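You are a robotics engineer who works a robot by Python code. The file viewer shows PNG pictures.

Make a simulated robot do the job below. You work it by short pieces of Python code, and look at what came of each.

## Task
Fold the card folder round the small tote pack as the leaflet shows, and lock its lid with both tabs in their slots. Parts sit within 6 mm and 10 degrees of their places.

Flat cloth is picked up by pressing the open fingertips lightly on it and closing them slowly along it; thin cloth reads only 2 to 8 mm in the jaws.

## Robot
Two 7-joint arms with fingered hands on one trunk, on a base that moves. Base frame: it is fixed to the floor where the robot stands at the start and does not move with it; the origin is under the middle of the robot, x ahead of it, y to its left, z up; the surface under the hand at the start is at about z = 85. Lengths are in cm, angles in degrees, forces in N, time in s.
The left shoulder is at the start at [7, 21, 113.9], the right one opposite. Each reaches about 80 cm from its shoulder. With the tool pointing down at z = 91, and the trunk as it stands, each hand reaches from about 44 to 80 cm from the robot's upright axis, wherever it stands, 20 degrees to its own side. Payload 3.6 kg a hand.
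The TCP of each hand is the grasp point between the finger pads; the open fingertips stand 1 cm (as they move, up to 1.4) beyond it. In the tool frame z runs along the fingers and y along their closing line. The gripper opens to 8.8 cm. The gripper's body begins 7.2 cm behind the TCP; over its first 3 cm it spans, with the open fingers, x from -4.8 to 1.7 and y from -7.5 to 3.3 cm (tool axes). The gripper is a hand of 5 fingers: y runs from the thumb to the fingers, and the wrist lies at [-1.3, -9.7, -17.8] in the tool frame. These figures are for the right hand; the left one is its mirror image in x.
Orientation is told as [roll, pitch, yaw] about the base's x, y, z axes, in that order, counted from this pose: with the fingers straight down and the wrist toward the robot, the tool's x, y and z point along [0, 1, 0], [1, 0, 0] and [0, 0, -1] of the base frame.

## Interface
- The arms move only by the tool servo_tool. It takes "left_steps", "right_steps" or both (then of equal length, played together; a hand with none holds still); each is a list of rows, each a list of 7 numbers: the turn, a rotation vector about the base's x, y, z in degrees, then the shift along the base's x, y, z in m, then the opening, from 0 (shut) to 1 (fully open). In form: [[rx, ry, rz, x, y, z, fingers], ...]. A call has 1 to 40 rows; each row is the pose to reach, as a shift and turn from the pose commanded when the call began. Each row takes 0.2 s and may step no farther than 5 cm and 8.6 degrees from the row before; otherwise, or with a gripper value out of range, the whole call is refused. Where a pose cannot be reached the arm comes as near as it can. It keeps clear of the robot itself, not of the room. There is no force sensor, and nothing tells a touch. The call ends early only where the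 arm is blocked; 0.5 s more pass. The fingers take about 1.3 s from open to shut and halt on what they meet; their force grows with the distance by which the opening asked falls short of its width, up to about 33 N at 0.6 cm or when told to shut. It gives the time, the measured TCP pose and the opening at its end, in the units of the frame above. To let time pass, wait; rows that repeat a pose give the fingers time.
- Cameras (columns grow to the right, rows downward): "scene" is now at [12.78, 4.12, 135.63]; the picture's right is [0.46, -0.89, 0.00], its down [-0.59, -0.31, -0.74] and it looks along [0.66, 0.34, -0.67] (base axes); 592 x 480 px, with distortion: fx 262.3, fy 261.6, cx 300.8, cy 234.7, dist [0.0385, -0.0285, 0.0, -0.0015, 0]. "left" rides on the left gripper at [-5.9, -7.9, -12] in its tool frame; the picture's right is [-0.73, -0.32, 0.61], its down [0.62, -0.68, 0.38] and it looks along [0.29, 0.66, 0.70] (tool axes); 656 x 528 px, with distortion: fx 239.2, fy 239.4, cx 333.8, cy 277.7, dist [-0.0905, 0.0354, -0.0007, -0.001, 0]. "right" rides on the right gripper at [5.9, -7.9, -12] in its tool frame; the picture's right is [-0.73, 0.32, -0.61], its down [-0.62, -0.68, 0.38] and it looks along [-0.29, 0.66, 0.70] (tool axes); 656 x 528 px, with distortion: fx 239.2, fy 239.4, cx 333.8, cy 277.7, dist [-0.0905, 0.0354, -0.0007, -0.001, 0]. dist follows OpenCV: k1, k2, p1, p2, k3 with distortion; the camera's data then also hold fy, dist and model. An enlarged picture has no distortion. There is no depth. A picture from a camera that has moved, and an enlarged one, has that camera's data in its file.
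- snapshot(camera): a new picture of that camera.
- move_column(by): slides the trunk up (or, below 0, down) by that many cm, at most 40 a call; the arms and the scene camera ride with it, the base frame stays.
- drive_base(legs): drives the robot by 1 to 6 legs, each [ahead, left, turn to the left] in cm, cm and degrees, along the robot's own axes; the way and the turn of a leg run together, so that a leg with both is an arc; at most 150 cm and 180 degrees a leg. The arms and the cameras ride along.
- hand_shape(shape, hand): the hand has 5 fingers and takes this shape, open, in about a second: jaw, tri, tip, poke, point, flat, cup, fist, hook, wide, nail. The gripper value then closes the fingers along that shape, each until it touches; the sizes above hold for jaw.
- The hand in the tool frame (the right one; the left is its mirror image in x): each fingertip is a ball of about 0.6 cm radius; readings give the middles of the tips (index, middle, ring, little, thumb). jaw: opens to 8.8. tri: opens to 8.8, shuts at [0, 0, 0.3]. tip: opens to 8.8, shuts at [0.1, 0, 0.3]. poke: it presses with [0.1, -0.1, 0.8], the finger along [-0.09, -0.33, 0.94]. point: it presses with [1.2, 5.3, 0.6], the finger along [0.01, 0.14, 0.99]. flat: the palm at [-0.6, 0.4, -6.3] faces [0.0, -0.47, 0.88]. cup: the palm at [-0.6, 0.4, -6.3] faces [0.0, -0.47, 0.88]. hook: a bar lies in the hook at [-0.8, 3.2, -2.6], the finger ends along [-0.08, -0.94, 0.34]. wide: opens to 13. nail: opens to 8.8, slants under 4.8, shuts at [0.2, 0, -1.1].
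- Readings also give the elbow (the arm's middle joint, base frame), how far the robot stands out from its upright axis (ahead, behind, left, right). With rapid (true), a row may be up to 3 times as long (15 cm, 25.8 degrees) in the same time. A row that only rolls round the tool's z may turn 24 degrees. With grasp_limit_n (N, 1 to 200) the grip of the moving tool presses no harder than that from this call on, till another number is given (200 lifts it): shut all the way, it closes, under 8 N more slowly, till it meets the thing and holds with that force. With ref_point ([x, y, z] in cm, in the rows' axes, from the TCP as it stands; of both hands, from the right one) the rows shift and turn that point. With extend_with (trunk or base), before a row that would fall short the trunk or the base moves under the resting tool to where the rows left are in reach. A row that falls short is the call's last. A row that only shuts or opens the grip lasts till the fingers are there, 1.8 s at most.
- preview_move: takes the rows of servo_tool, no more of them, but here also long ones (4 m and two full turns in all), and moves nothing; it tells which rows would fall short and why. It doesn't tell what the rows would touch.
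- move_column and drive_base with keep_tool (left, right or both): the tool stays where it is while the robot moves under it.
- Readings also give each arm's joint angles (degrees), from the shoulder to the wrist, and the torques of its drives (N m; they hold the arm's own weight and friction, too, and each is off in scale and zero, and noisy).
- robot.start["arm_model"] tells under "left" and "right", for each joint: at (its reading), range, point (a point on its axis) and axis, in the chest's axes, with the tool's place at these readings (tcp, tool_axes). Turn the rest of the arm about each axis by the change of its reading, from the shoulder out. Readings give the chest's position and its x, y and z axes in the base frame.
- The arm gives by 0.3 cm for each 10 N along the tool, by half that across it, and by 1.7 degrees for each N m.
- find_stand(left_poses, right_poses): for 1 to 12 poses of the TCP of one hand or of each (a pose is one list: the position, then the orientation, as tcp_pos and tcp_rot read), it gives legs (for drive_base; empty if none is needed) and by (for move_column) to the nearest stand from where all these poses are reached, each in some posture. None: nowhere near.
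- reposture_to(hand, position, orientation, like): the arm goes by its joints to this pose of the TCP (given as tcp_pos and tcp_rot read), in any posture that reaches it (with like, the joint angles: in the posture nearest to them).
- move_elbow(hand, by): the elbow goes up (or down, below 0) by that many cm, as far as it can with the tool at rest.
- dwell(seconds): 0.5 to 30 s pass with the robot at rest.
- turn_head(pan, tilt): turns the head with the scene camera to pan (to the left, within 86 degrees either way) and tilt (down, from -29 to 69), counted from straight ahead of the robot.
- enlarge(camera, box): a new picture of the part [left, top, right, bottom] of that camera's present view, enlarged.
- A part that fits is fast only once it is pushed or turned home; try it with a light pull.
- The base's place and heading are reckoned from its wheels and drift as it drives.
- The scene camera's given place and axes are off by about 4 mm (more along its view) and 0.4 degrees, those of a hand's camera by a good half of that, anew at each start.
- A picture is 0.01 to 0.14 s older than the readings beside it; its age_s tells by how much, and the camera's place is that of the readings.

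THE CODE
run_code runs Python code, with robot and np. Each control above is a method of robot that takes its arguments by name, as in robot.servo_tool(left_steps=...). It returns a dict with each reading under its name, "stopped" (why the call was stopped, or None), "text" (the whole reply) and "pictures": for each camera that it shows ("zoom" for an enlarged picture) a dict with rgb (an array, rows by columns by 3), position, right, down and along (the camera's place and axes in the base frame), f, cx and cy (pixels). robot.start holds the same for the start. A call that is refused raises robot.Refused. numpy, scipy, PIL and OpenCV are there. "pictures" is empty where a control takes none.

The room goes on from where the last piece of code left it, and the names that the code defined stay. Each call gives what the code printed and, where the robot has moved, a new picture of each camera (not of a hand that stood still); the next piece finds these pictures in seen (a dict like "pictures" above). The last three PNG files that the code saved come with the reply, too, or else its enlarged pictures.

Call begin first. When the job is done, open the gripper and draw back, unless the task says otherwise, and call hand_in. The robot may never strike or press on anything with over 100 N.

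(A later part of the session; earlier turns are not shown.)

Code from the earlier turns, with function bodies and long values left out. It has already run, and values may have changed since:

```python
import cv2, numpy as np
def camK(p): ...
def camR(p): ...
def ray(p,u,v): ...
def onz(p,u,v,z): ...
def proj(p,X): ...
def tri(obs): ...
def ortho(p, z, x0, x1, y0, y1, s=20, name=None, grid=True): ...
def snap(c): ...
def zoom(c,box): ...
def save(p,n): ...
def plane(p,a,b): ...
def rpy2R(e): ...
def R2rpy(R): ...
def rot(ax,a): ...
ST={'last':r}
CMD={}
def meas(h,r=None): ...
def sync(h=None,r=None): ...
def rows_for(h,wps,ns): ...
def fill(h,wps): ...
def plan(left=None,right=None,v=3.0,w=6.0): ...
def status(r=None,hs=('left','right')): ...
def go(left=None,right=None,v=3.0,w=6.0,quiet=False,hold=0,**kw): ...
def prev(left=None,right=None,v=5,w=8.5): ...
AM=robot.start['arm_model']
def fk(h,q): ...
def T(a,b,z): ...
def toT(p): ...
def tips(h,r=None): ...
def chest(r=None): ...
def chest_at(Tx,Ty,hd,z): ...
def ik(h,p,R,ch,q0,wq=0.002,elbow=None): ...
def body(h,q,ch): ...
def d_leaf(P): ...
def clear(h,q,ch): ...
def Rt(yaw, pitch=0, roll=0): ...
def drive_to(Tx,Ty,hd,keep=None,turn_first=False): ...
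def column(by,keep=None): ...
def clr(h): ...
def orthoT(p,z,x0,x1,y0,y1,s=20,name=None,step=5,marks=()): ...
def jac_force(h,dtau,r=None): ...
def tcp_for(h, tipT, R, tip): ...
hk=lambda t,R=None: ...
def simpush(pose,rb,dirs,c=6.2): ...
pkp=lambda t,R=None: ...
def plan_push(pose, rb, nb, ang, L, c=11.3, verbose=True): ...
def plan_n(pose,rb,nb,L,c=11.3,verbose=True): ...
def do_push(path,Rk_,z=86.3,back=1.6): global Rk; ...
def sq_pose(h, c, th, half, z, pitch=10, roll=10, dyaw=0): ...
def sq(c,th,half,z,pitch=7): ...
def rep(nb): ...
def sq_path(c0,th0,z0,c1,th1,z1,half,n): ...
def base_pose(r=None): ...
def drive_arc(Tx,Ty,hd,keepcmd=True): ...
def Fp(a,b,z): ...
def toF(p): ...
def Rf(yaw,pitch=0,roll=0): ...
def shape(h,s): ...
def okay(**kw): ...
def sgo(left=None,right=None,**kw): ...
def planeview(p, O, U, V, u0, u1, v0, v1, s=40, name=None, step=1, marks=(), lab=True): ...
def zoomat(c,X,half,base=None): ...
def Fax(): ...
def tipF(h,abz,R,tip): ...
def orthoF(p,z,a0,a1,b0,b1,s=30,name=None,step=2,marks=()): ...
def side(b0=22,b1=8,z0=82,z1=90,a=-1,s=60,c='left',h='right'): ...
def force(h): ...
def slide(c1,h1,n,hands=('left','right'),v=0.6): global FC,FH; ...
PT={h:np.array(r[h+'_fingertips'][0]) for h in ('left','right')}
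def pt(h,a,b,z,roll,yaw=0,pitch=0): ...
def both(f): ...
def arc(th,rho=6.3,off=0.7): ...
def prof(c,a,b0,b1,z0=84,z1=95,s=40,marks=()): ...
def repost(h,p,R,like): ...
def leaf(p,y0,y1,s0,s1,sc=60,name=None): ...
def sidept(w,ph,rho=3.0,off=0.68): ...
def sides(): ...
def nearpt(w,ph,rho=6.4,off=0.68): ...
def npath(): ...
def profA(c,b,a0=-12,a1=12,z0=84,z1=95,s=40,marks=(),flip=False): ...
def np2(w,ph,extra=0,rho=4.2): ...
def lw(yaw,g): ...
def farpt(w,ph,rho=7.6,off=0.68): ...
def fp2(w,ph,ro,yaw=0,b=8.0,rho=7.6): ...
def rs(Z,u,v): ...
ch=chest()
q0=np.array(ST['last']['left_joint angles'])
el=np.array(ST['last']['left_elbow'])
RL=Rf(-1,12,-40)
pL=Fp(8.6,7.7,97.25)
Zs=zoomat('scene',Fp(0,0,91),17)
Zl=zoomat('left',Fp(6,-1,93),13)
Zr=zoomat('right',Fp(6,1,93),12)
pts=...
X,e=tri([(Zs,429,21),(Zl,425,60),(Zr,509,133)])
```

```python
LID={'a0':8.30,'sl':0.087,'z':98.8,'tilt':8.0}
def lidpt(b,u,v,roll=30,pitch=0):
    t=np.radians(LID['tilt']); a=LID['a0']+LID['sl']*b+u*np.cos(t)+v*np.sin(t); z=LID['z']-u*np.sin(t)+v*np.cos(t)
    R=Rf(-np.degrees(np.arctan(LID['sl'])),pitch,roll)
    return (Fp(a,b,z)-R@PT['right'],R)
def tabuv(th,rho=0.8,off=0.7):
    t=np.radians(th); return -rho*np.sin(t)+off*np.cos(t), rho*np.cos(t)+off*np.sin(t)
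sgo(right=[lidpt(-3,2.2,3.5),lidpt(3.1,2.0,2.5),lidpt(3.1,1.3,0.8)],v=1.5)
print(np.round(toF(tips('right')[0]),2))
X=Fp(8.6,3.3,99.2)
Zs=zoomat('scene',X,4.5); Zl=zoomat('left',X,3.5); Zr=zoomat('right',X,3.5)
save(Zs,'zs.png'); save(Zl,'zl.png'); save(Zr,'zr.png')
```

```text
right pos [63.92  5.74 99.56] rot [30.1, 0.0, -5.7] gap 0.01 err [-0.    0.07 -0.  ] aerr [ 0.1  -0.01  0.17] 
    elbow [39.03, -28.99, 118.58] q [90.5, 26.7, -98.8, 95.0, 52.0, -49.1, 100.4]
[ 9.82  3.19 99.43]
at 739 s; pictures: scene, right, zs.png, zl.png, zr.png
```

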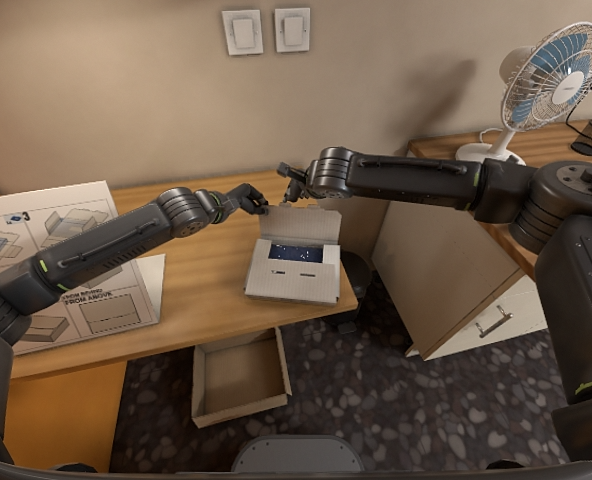

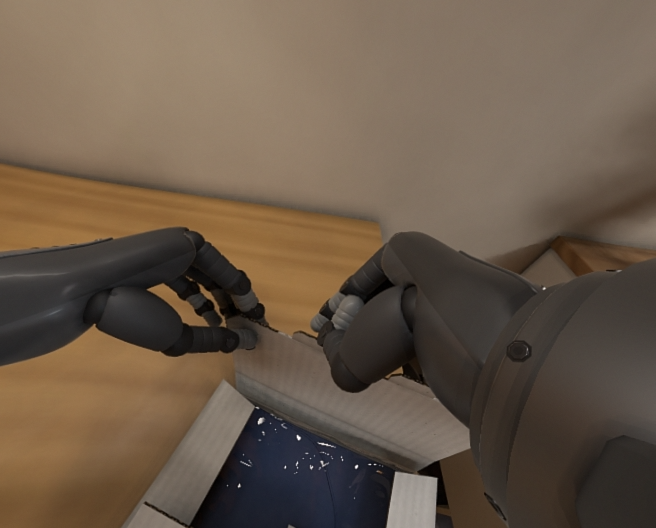

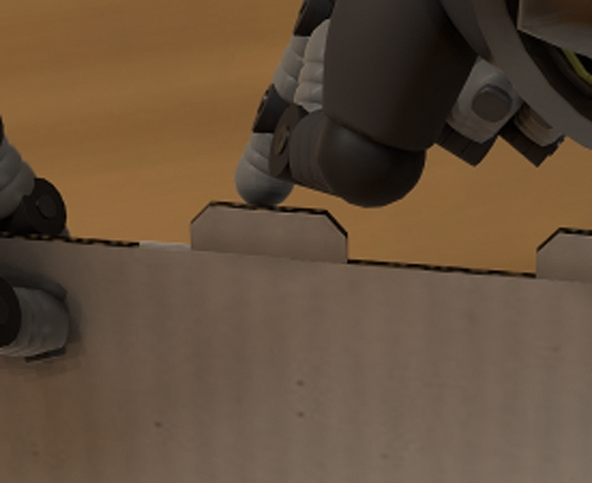

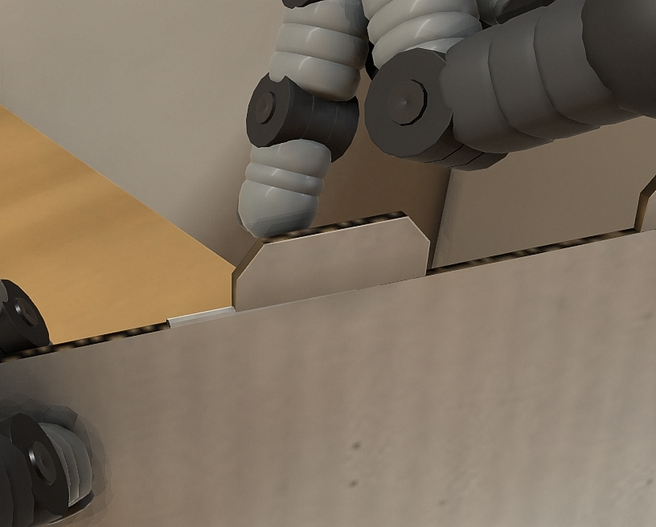

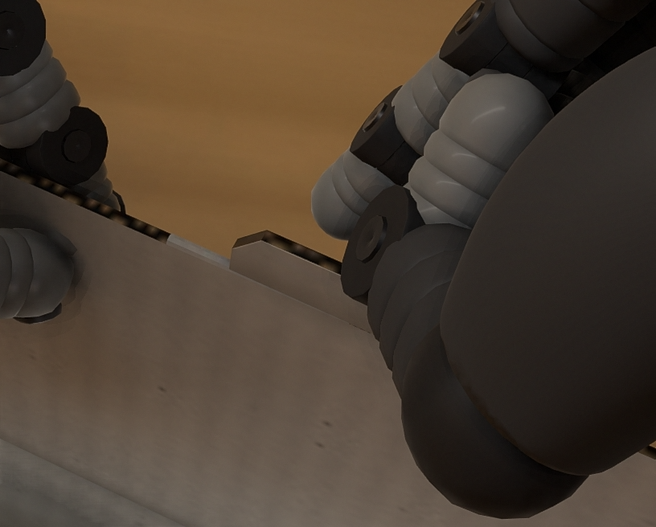

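```python
for k,o in {'ball':[(Zs,265,178),(Zl,278,200),(Zr,341,203)],'tab top outer':[(Zs,212,208),(Zl,264,244),(Zr,268,241)],'tab base outer':[(Zs,191,251),(Zl,235,311),(Zr,229,268)]}.items():
    X,e=tri(o); X2,e2=tri(o[1:]); print(k,np.round(toF(X),2),np.round(e,2),np.round(toF(X2),2),np.round(e2,2))
print(np.round(toF(tips('right')[0]),2))
for Z,r in ((Zs,28),(Zl,40),(Zr,30)):
    d=np.linalg.norm(tips('right')[0]-np.array(Z['position'])); print(d, r*d/Z['f'])
```

```text
ball [  9.13   3.69 100.15] [0.28 0.11 0.34] [ 9.31  3.5  99.8 ] [0.17 0.17]
tab top outer [  8.19   4.51 100.25] [0.36 0.08 0.41] [ 8.42  4.26 99.83] [0.17 0.17]
tab base outer [ 8.08  4.95 99.34] [0.34 0.06 0.38] [ 8.29  4.72 98.95] [0.15 0.15]
[ 9.82  3.19 99.43]
61.76526987554459 0.5399399177381357
16.59710754830991 0.6121005918609593
15.676131956131943 0.44129113135400044
at 739 s; pictures: none, as the robot has not moved
```

```python
LID.update(a0=8.6,z=98.62)
def wipe(b,ths,rho=0.8,v=0.25,**kw):
    return go(right=[lidpt(b,*tabuv(t,rho)) for t in ths],v=v,**kw)
wipe(3.2,[0,15,30,45,55,65])
print(np.round(toF(tips('right')[0]),2))
X=Fp(8.4,3.3,99.0)
Zs=zoomat('scene',X,4.5); Zl=zoomat('left',X,3.5); Zr=zoomat('right',X,3.5)
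save(Zs,'zs.png'); save(Zl,'zl.png'); save(Zr,'zr.png')
```

```text
right pos [62.61  5.73 99.84] rot [30.1, 0.0, -5.7] gap 0.01 err [ 0.06 -0.07  0.05] aerr [ 0.1  -0.01  0.17] 
    elbow [38.69, -29.16, 118.79] q [90.5, 27.7, -98.3, 98.4, 50.6, -51.0, 102.5]
[ 8.53  3.15 99.72]
at 742 s; pictures: scene, right, zs.png, zl.png, zr.png
```

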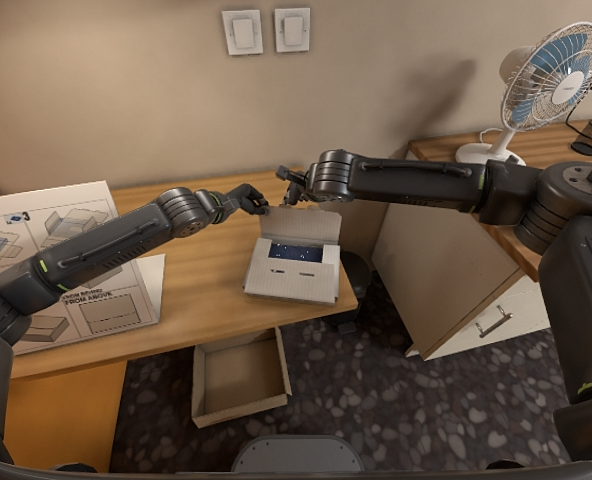

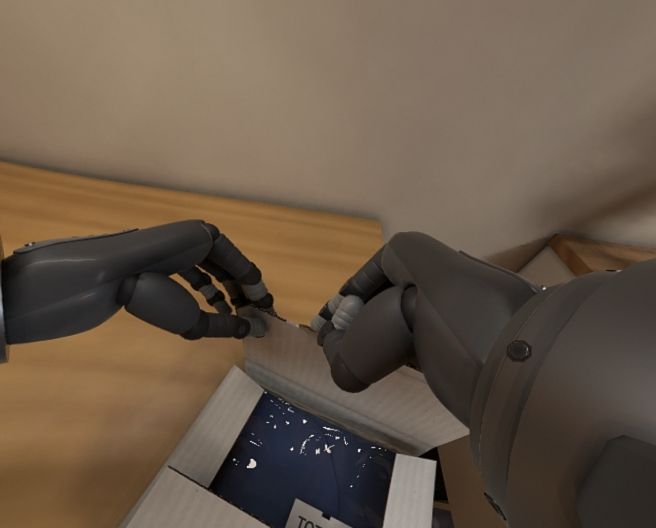

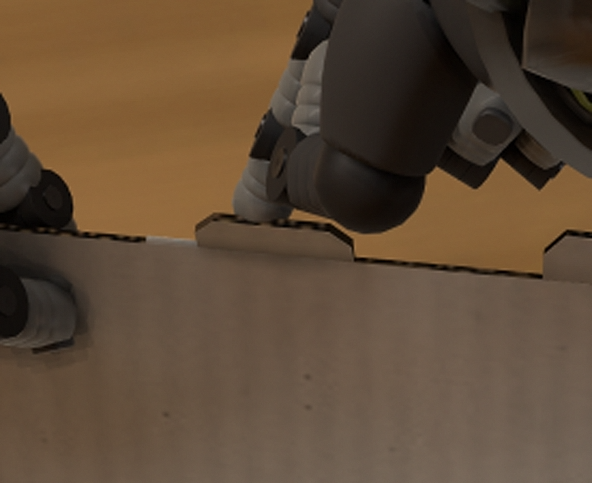

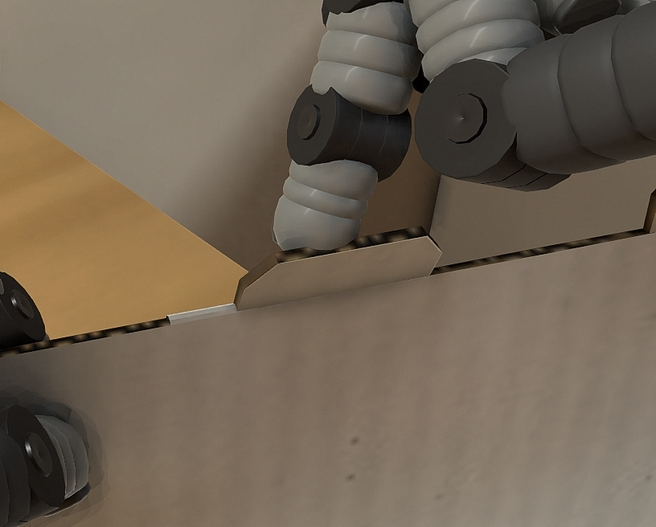

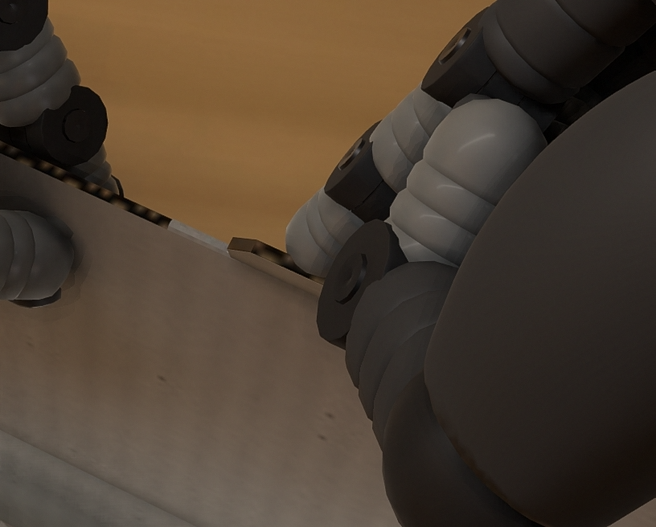

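```python
for k,o in {'ball':[(Zs,262,195),(Zl,318,215),(Zr,316,243)],'tab top outer':[(Zs,213,221),(Zl,279,262),(Zr,249,252)],'tab base outer':[(Zs,196,246),(Zl,237,309),(Zr,228,256)],'crease end':[(Zs,146,243),(Zl,171,323),(Zr,168,228)]}.items():
    X,e=tri(o); X2,e2=tri(o[1:]); print(k,np.round(toF(X),2),np.round(e,2),np.round(toF(X2),2),np.round(e2,2))
print(np.round(toF(tips('right')[0]),2), ST['last']['right_fingertips'][0])
print([np.round(toF(t),2) for t in tips('left')])
```

```text
ball [  7.96   3.78 100.38] [0.3  0.14 0.29] [ 8.14  3.58 99.99] [0.09 0.09]
tab top outer [  7.63   4.59 100.11] [0.34 0.13 0.31] [ 7.85  4.36 99.69] [0.04 0.04]
tab base outer [ 7.94  4.95 99.22] [0.35 0.13 0.32] [ 8.19  4.72 98.76] [0.04 0.04]
crease end [ 8.09  5.87 99.16] [0.38 0.12 0.33] [ 8.33  5.64 98.72] [0.03 0.03]
[ 8.53  3.15 99.72] [0.22, 0.05, 0.27]
[array([ 9.13,  7.12, 97.46]), array([ 9.25,  8.13, 96.69]), array([ 9.38,  9.45, 95.83]), array([ 9.26, 11.1 , 95.8 ]), array([ 8.25,  7.6 , 97.01])]
at 742 s; pictures: none, as the robot has not moved
```

```python
LID.update(a0=8.35,z=98.5)
def wipe(b,ths,rho=0.72,off=0.5,v=0.25,**kw):
    return go(right=[lidpt(b,*tabuv(t,rho,off)) for t in ths],v=v,**kw)
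wipe(3.2,[45,60,75,90])
print(np.round(toF(tips('right')[0]),2))
X=Fp(8.2,3.3,98.8)
Zs=zoomat('scene',X,4.5); Zl=zoomat('left',X,3.5); Zr=zoomat('right',X,3.5)
save(Zs,'zs.png'); save(Zl,'zl.png'); save(Zr,'zr.png')
```

```text
right pos [61.96  6.02 99.45] rot [30.2, -0.1, -5.7] gap 0.01 err [0.02 0.21 0.2 ] aerr [ 0.19 -0.12  0.17] 
    elbow [38.55, -29.48, 118.56] q [89.8, 28.1, -98.2, 99.8, 48.9, -51.6, 103.8]
[ 7.92  3.44 99.3 ]
at 744 s; pictures: scene, right, zs.png, zl.png, zr.png
```

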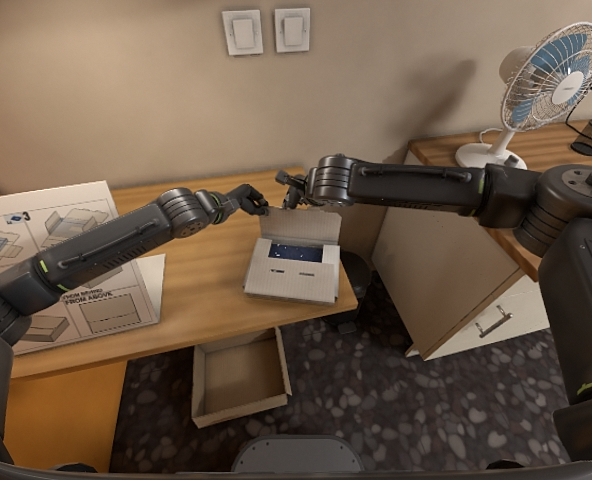

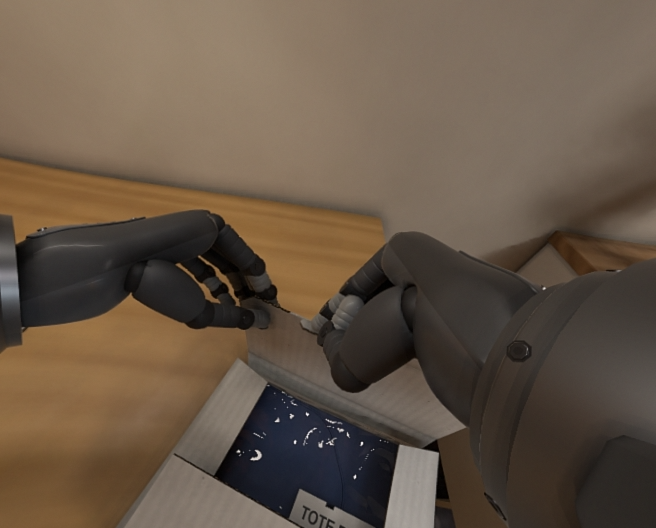

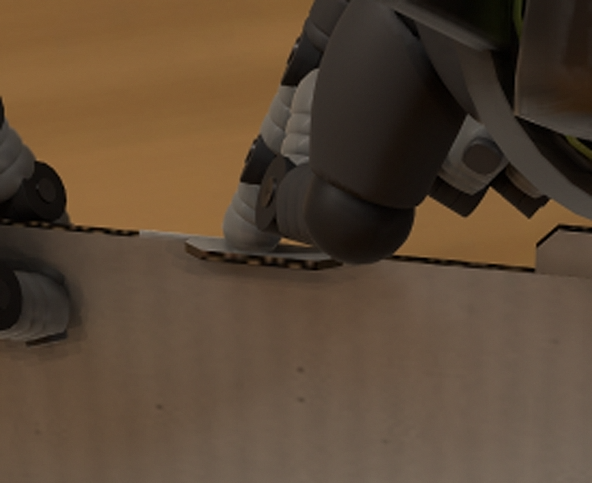

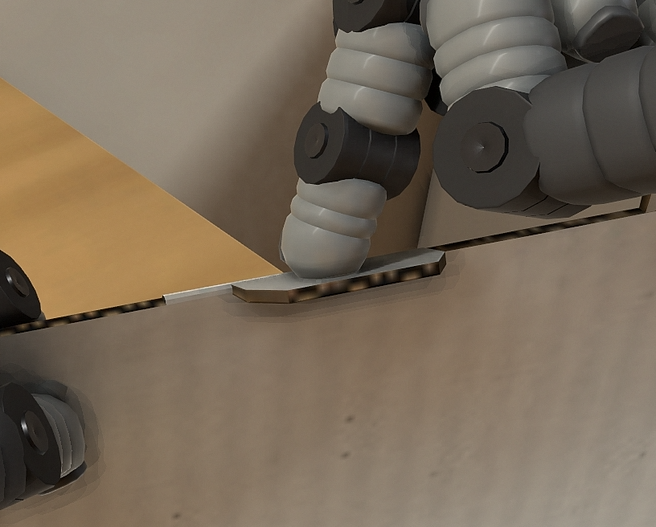

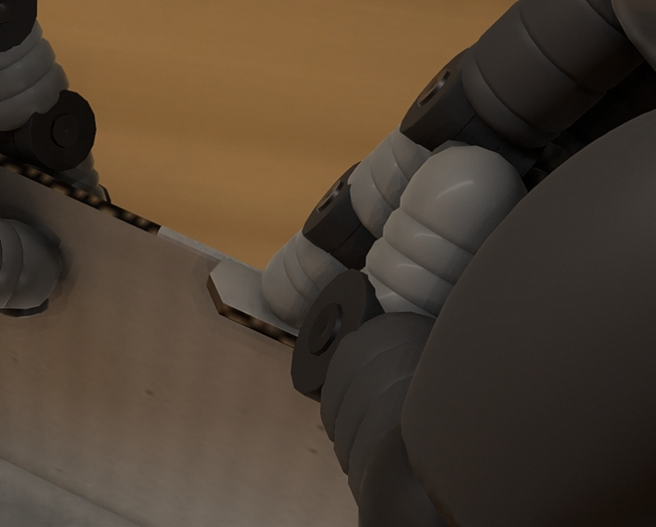

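```python
def rep(d):
    out={}
    for k,o in d.items():
        X,e=tri(o); s='%-16s'%k+str(np.round(toF(X),2))+' '+str(np.round(e,2))
        if len(o)>2: X2,e2=tri(o[1:]); s+='  hands '+str(np.round(toF(X2),2))+str(np.round(e2,2)); X=X2
        print(s); out[k]=toF(X)
    return out
r=rep({'ball':[(Zs,252,225),(Zl,326,240),(Zr,300,283)],'tip outer':[(Zs,207,252),(Zl,291,289),(Zr,222,303)],'base outer':[(Zs,190,238),(Zl,233,283),(Zr,229,258)],'crease end':[(Zs,139,234),(Zl,164,299),(Zr,159,231)]})
d=r['tip outer']-r['base outer']; print(d,np.degrees(np.arctan2(-d[0]+0.087*d[1],d[2])))
```

```text
ball            [  7.3    3.85 100.  ] [0.26 0.13 0.37]  hands [ 7.49  3.65 99.62][0.2 0.2]
tip outer       [ 6.8   4.67 99.82] [0.24 0.11 0.35]  hands [ 6.96  4.5  99.49][0.19 0.19]
base outer      [ 7.68  4.95 99.37] [0.34 0.09 0.43]  hands [ 7.95  4.7  98.91][0.2 0.2]
crease end      [ 7.77  5.92 99.36] [0.34 0.07 0.41]  hands [ 8.    5.71 98.94][0.19 0.19]
[-0.99 -0.21  0.58] 59.14000415960536
at 744 s; pictures: none, as the robot has not moved
```

```python
LID.update(a0=8.08,z=98.42)
wipe(3.2,[80,95,108,120],rho=0.75,off=0.48)
print(np.round(toF(tips('right')[0]),2))
X=Fp(8.0,3.3,98.6)
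Zs=zoomat('scene',X,4.5); Zl=zoomat('left',X,3.5); Zr=zoomat('right',X,3.5)
save(Zs,'zs.png'); save(Zl,'zl.png'); save(Zr,'zr.png')
```

```text
right pos [61.53  5.99 99.25] rot [30.1, -0.3, -5.9] gap 0.01 err [0.09 0.18 0.51] aerr [ 0.07 -0.31 -0.03] 
    elbow [38.84, -29.61, 118.45] q [89.5, 28.3, -98.1, 100.6, 48.1, -52.2, 104.6]
[ 7.49  3.4  99.1 ]
at 745 s; pictures: scene, right, zs.png, zl.png, zr.png
```

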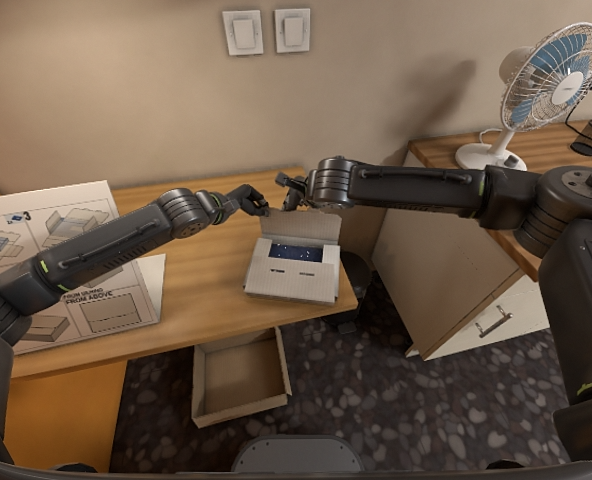

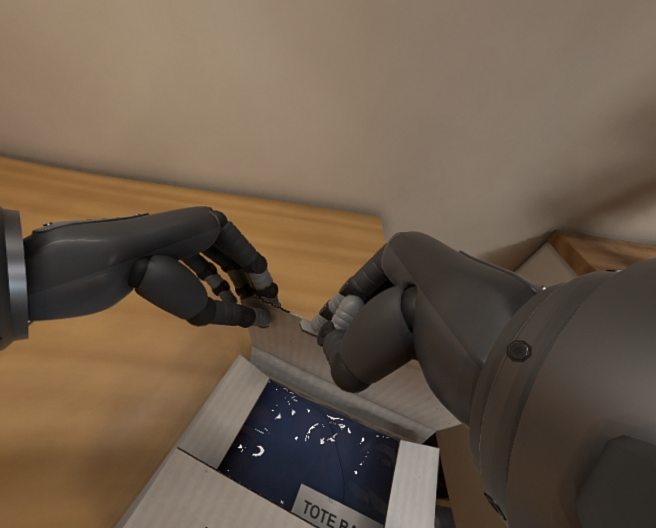

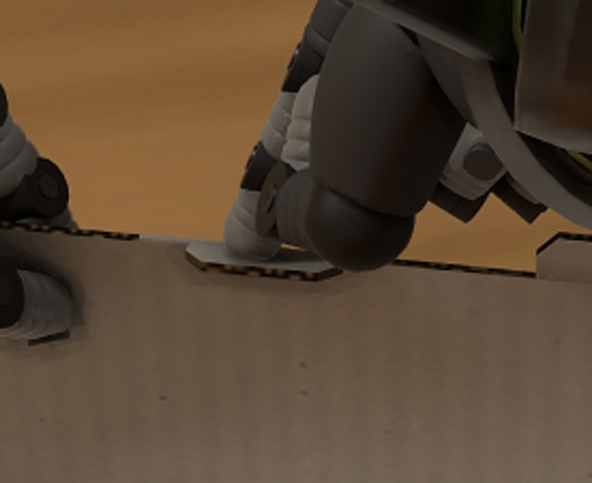

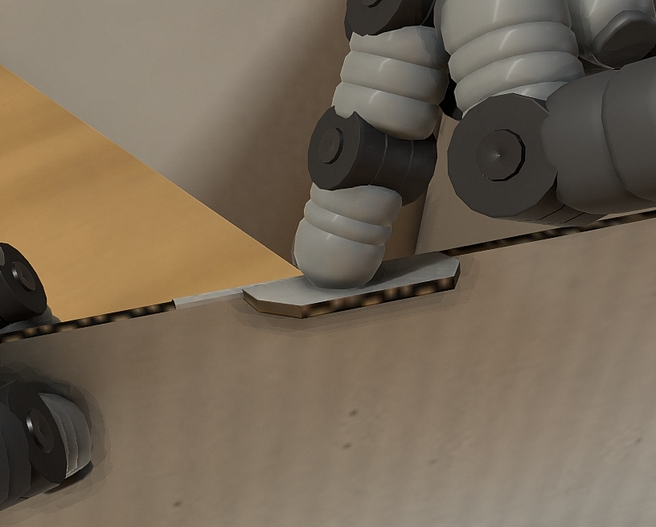

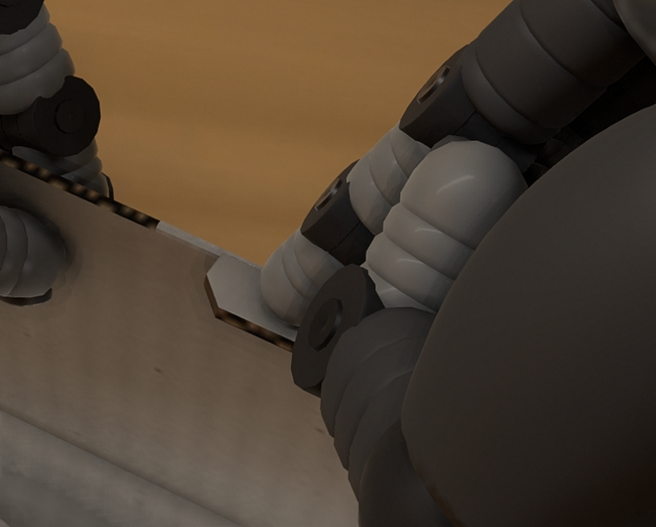

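```python
def rtip(a,b,z,roll=30,pitch=0):
    R=Rf(-5,pitch,roll); return (Fp(a,b,z)-R@PT['right'],R)
print(np.round(toF(CMD['right'][0]+CMD['right'][1]@PT['right']),2))
go(right=[rtip(7.5,3.2,99.2),rtip(7.25,3.2,99.15),rtip(7.05,3.2,98.95)],v=0.2)
print(np.round(toF(tips('right')[0]),2))
X=Fp(8.0,3.3,98.6)
Zs=zoomat('scene',X,4.5); Zl=zoomat('left',X,3.5); Zr=zoomat('right',X,3.5)
save(Zs,'zs.png'); save(Zl,'zl.png'); save(Zr,'zr.png')
```

```text
[ 7.48  3.2  98.58]
right pos [61.13  5.81 99.5 ] rot [30.0, -0.3, -6.0] gap 0.01 err [ 0.12 -0.01  0.4 ] aerr [-0.03 -0.3  -0.1 ] 
    elbow [38.74, -29.88, 118.61] q [89.6, 28.7, -97.9, 101.8, 48.0, -53.1, 105.0]
[ 7.28  3.16 99.31]
at 747 s; pictures: scene, right, zs.png, zl.png, zr.png
```

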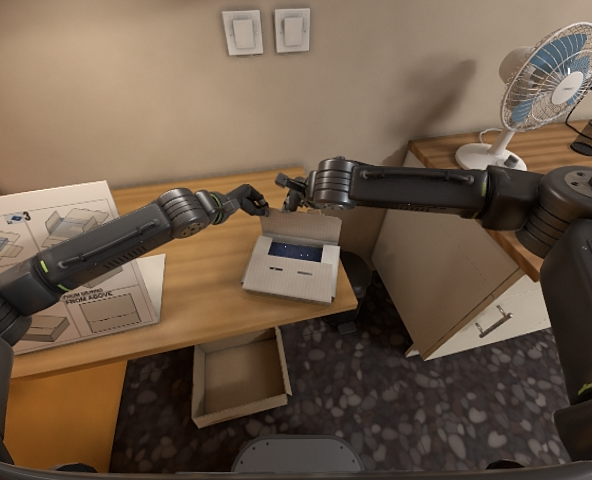

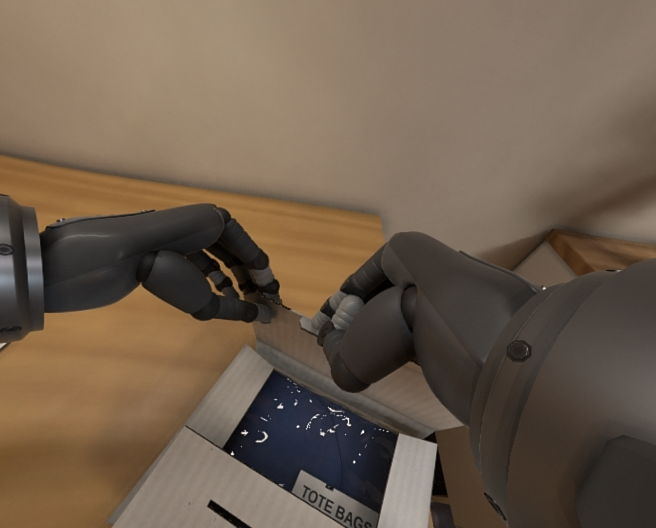

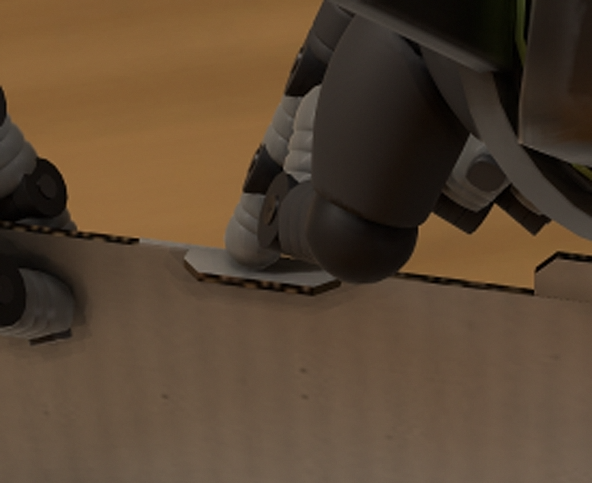

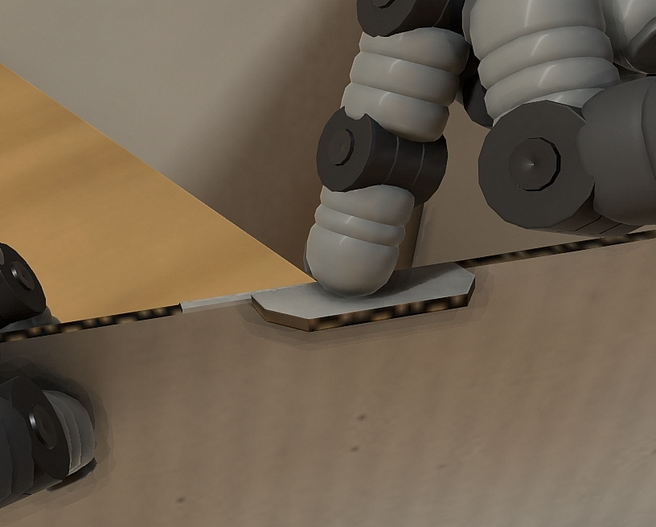

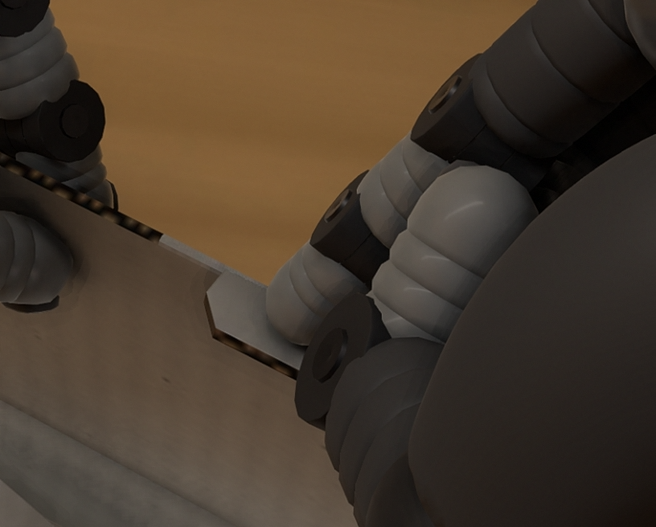

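```python
go(right=[rtip(7.3,3.2,99.5),rtip(7.6,3.2,100.2),rtip(7.6,3.2,100.9)],v=0.25)
print(np.round(toF(tips('right')[0]),2))
print([np.round(toF(t),2) for t in tips('left')])
X=Fp(8.0,3.3,98.9)
Zs=zoomat('scene',X,4.5); Zl=zoomat('left',X,3.5); Zr=zoomat('right',X,3.5)
save(Zs,'zs.png'); save(Zl,'zl.png'); save(Zr,'zr.png')
```

```text
right pos [ 61.58   5.78 101.24] rot [29.8, 0.1, -5.7] gap 0.01 err [ 0.02 -0.03  0.19] aerr [-0.19  0.12  0.2 ] 
    elbow [38.93, -29.72, 119.67] q [91.7, 28.4, -97.6, 101.0, 51.2, -53.3, 103.3]
[  7.42   3.2  101.11]
[array([ 9.07,  7.09, 97.49]), array([ 9.25,  8.18, 96.6 ]), array([ 9.35,  9.45, 95.91]), array([ 9.22, 11.15, 95.84]), array([ 8.16,  7.57, 97.13])]
at 750 s; pictures: scene, right, zs.png, zl.png, zr.png
```

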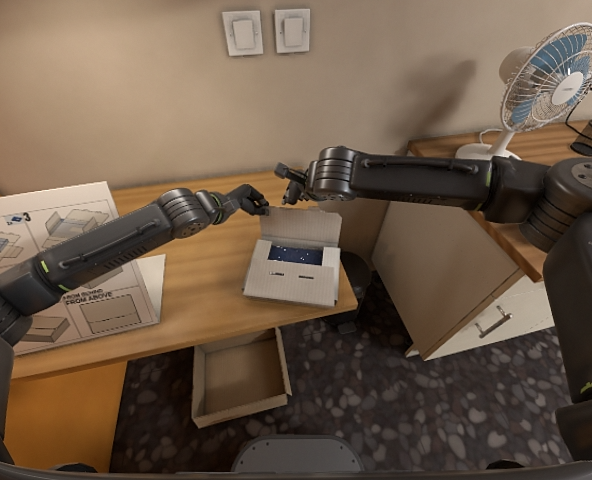

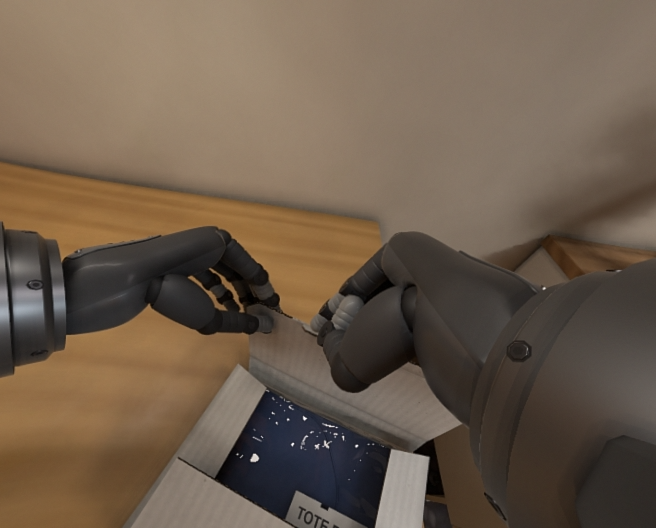

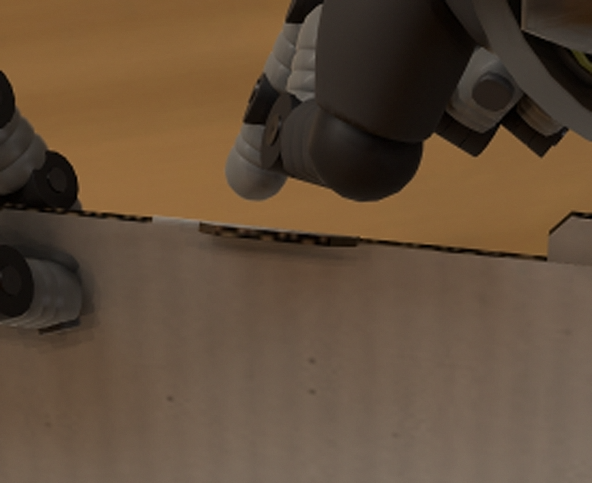

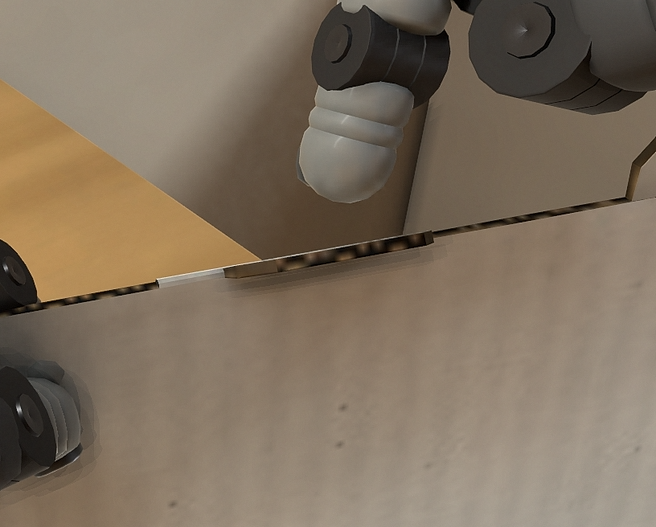

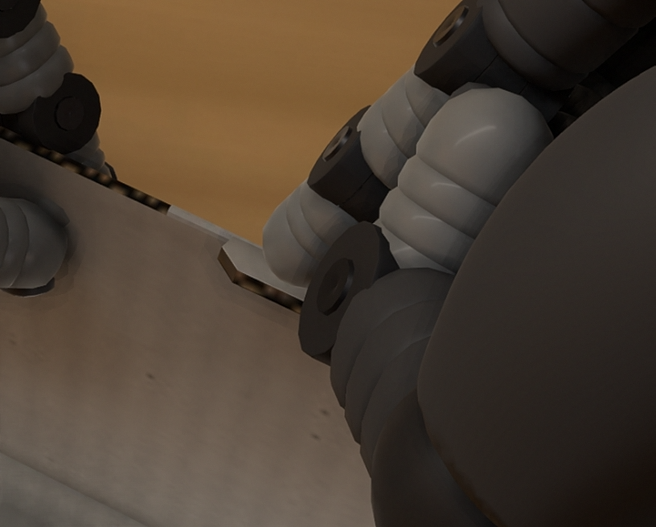

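```python
r=rep({'ball':[(Zs,256,173),(Zl,347,160),(Zr,299,250)],'tip outer':[(Zs,217,227),(Zl,278,258),(Zr,238,271)],'base outer':[(Zs,201,222),(Zl,224,267),(Zr,233,238)],'crease end':[(Zs,153,219),(Zl,159,283),(Zr,168,209)]})
d=r['tip outer']-r['base outer']; print(d,np.degrees(np.arctan2(-d[0]+0.087*d[1],d[2])))
tp=toF(tips('right')[0]); hinge=tp+(r['crease end']-r['ball']); hinge[0]+=0.087*(3.2-hinge[1]); print('hinge in reading frame',hinge)
```

```text
ball            [  6.9    3.87 101.46] [0.23 0.15 0.34]  hands [  7.01   3.74 101.19][0.21 0.21]
tip outer       [  7.05   4.6  100.11] [0.22 0.11 0.32]  hands [ 7.2   4.44 99.8 ][0.18 0.18]
base outer      [ 7.76  4.92 99.57] [0.27 0.1  0.36]  hands [ 7.98  4.73 99.18][0.18 0.18]
crease end      [ 7.88  5.84 99.52] [0.26 0.07 0.32]  hands [ 8.07  5.69 99.18][0.15 0.15]
[-0.77 -0.29  0.62] 50.167153833617355
hinge in reading frame [ 8.32  5.15 99.1 ]
at 750 s; pictures: none, as the robot has not moved
```

```python
sgo(right=[rtip(7.5,3.2,100.6,pitch=-3)],v=0.5,quiet=True)
sgo(right=[rtip(7.45,3.2,100.1,pitch=0),rtip(7.3,3.2,99.6,pitch=8),rtip(7.2,3.2,99.15,pitch=16)],v=0.2,w=3)
print(np.round(toF(tips('right')[0]),2))
X=Fp(8.0,3.3,98.7)
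Zs=zoomat('scene',X,4.5); Zl=zoomat('left',X,3.5); Zr=zoomat('right',X,3.5)
save(Zs,'zs.png'); save(Zl,'zl.png'); save(Zr,'zr.png')
```

```text
right pos [61.19  5.92 99.33] rot [30.1, -15.6, -5.8] gap 0.01 err [0.07 0.1  0.08] aerr [0.14 0.39 0.13] 
    elbow [38.4, -30.33, 116.45] q [86.5, 29.9, -100.0, 109.1, 22.5, -57.0, 116.2]
[ 7.07  3.33 99.19]
at 753 s; pictures: scene, right, zs.png, zl.png, zr.png
```

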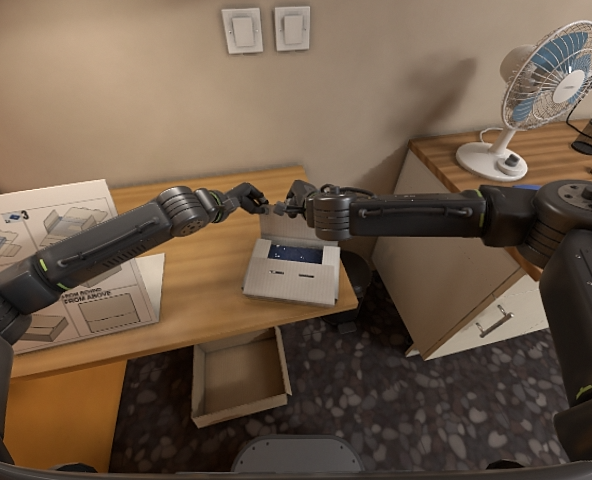

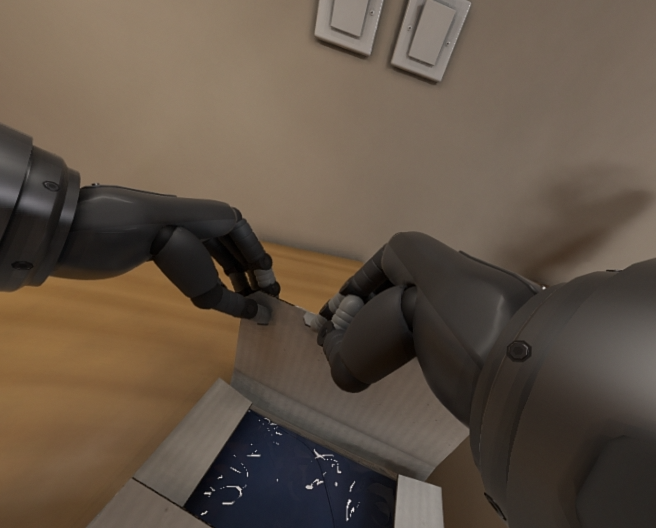

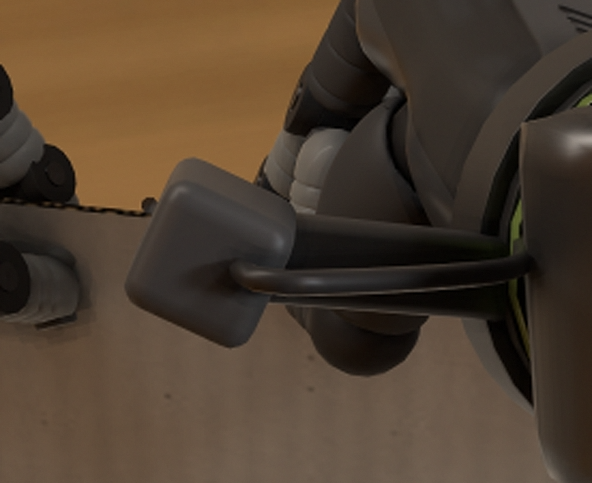

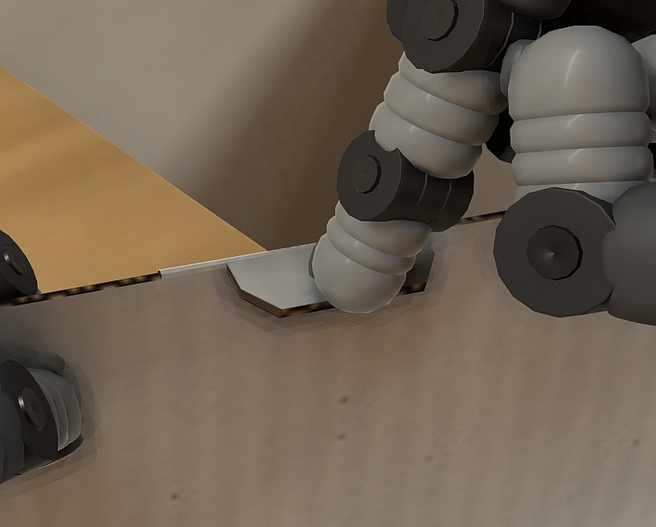

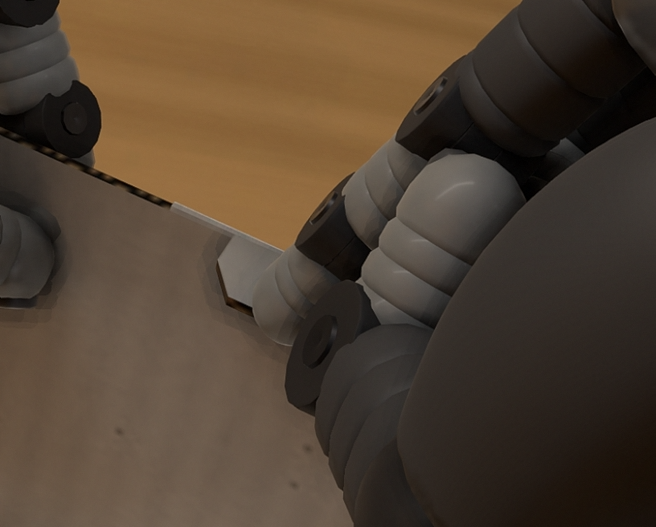

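```python
r=rep({'ball':[(Zl,358,270),(Zr,288,308)],'tip outer':[(Zl,280,309),(Zr,227,295)],'base outer':[(Zl,227,262),(Zr,235,236)],'crease end':[(Zl,161,274),(Zr,172,207)]})
d=r['tip outer']-r['base outer']; print(d,np.degrees(np.arctan2(-d[0]+0.087*d[1],d[2])))
```

```text
ball            [ 6.79  3.59 99.25] [0.3 0.3]
tip outer       [ 7.22  4.42 98.61] [0.23 0.23]
base outer      [ 8.25  4.64 98.71] [0.24 0.24]
crease end      [ 8.37  5.6  98.73] [0.23 0.23]
[-1.02 -0.22 -0.1 ] 95.78379689986359
at 753 s; pictures: none, as the robot has not moved
```

```python
sgo(right=[rtip(7.35,3.2,98.9,pitch=18),rtip(7.5,3.2,98.6,pitch=20)],v=0.2,w=3)
print(np.round(toF(tips('right')[0]),2))
Zl=zoomat('left',X,3.0); Zr=zoomat('right',X,3.0)
save(Zl,'zl.png'); save(Zr,'zr.png')
```

```text
right pos [61.49  5.87 98.78] rot [29.9, -19.8, -5.8] gap 0.01 err [0.07 0.05 0.1 ] aerr [-0.07  0.21  0.07] 
    elbow [38.27, -30.42, 115.18] q [84.2, 29.7, -100.2, 109.3, 15.2, -58.1, 117.8]
[ 7.36  3.22 98.72]
at 754 s; pictures: scene, right, zl.png, zr.png
```

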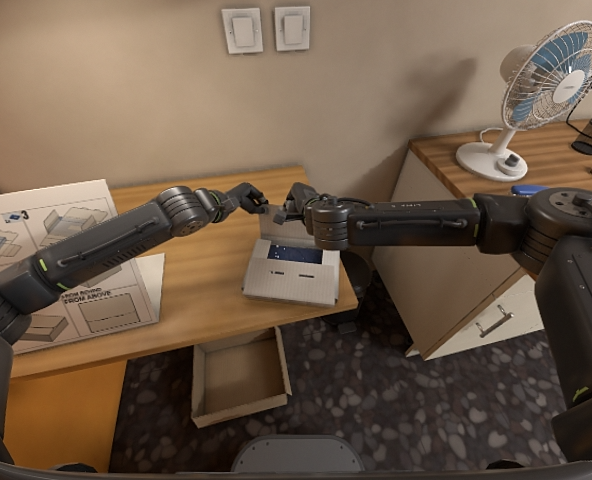

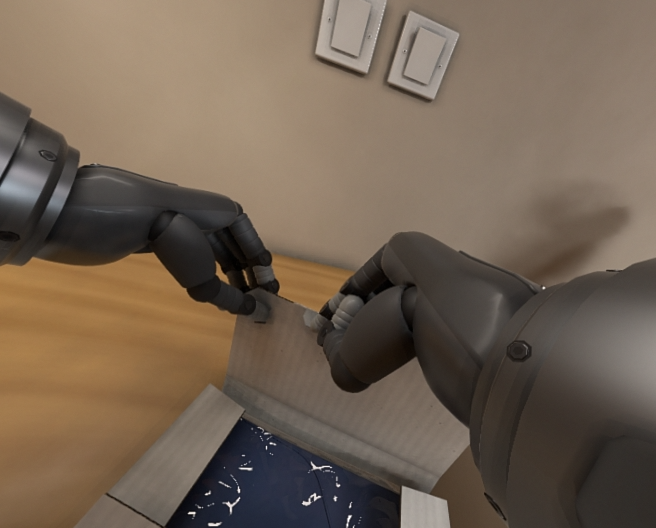

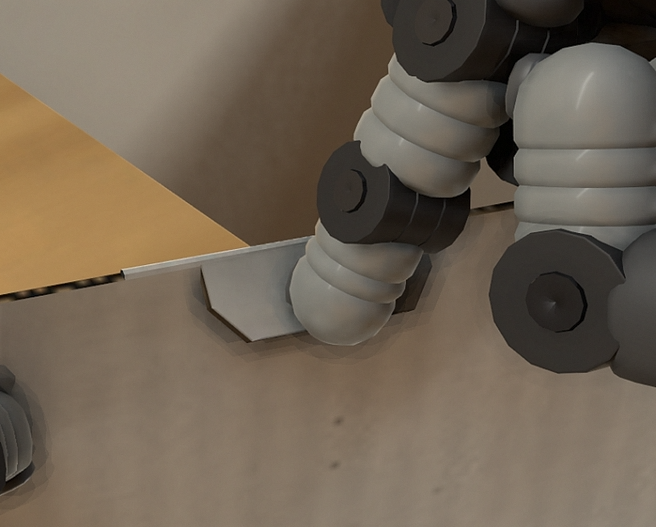

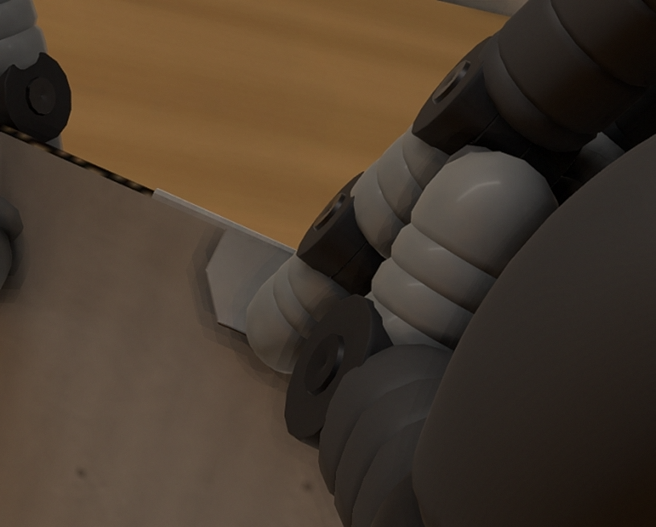

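```python
r=rep({'ball':[(Zl,343,295),(Zr,287,332)],'tip outer':[(Zl,250,340),(Zr,218,321)],'base outer':[(Zl,202,265),(Zr,226,229)],'crease end':[(Zl,124,274),(Zr,154,193)]})
d=r['tip outer']-r['base outer']; print(d,np.degrees(np.arctan2(-d[0]+0.087*d[1],d[2])))
```

```text
ball            [ 7.23  3.49 98.52] [0.28 0.28]
tip outer       [ 7.77  4.34 97.78] [0.2 0.2]
base outer      [ 8.52  4.62 98.5 ] [0.18 0.18]
crease end      [ 8.68  5.6  98.56] [0.19 0.19]
[-0.75 -0.28 -0.73] 134.92153941607043
at 754 s; pictures: none, as the robot has not moved
```

```python
sgo(right=[rtip(7.2,3.2,99.0,pitch=18),rtip(7.1,3.2,99.8,pitch=12),rtip(7.2,3.2,100.8,pitch=4)],v=0.3,w=3)
robot.dwell(seconds=2)
Zs=zoomat('scene',X,4.5);Zl=zoomat('left',X,3.0); Zr=zoomat('right',X,3.0)
save(Zs,'zs.png');save(Zl,'zl.png'); save(Zr,'zr.png')
```

```text
right pos [ 61.11   5.97 101.07] rot [30.2, -3.9, -6.0] gap 0.01 err [-0.04  0.15  0.13] aerr [ 0.21  0.08 -0.09] 
    elbow [38.91, -30.14, 119.26] q [90.8, 29.1, -98.5, 104.3, 43.4, -53.9, 108.1]
at 758 s; pictures: scene, right, zs.png, zl.png, zr.png
```

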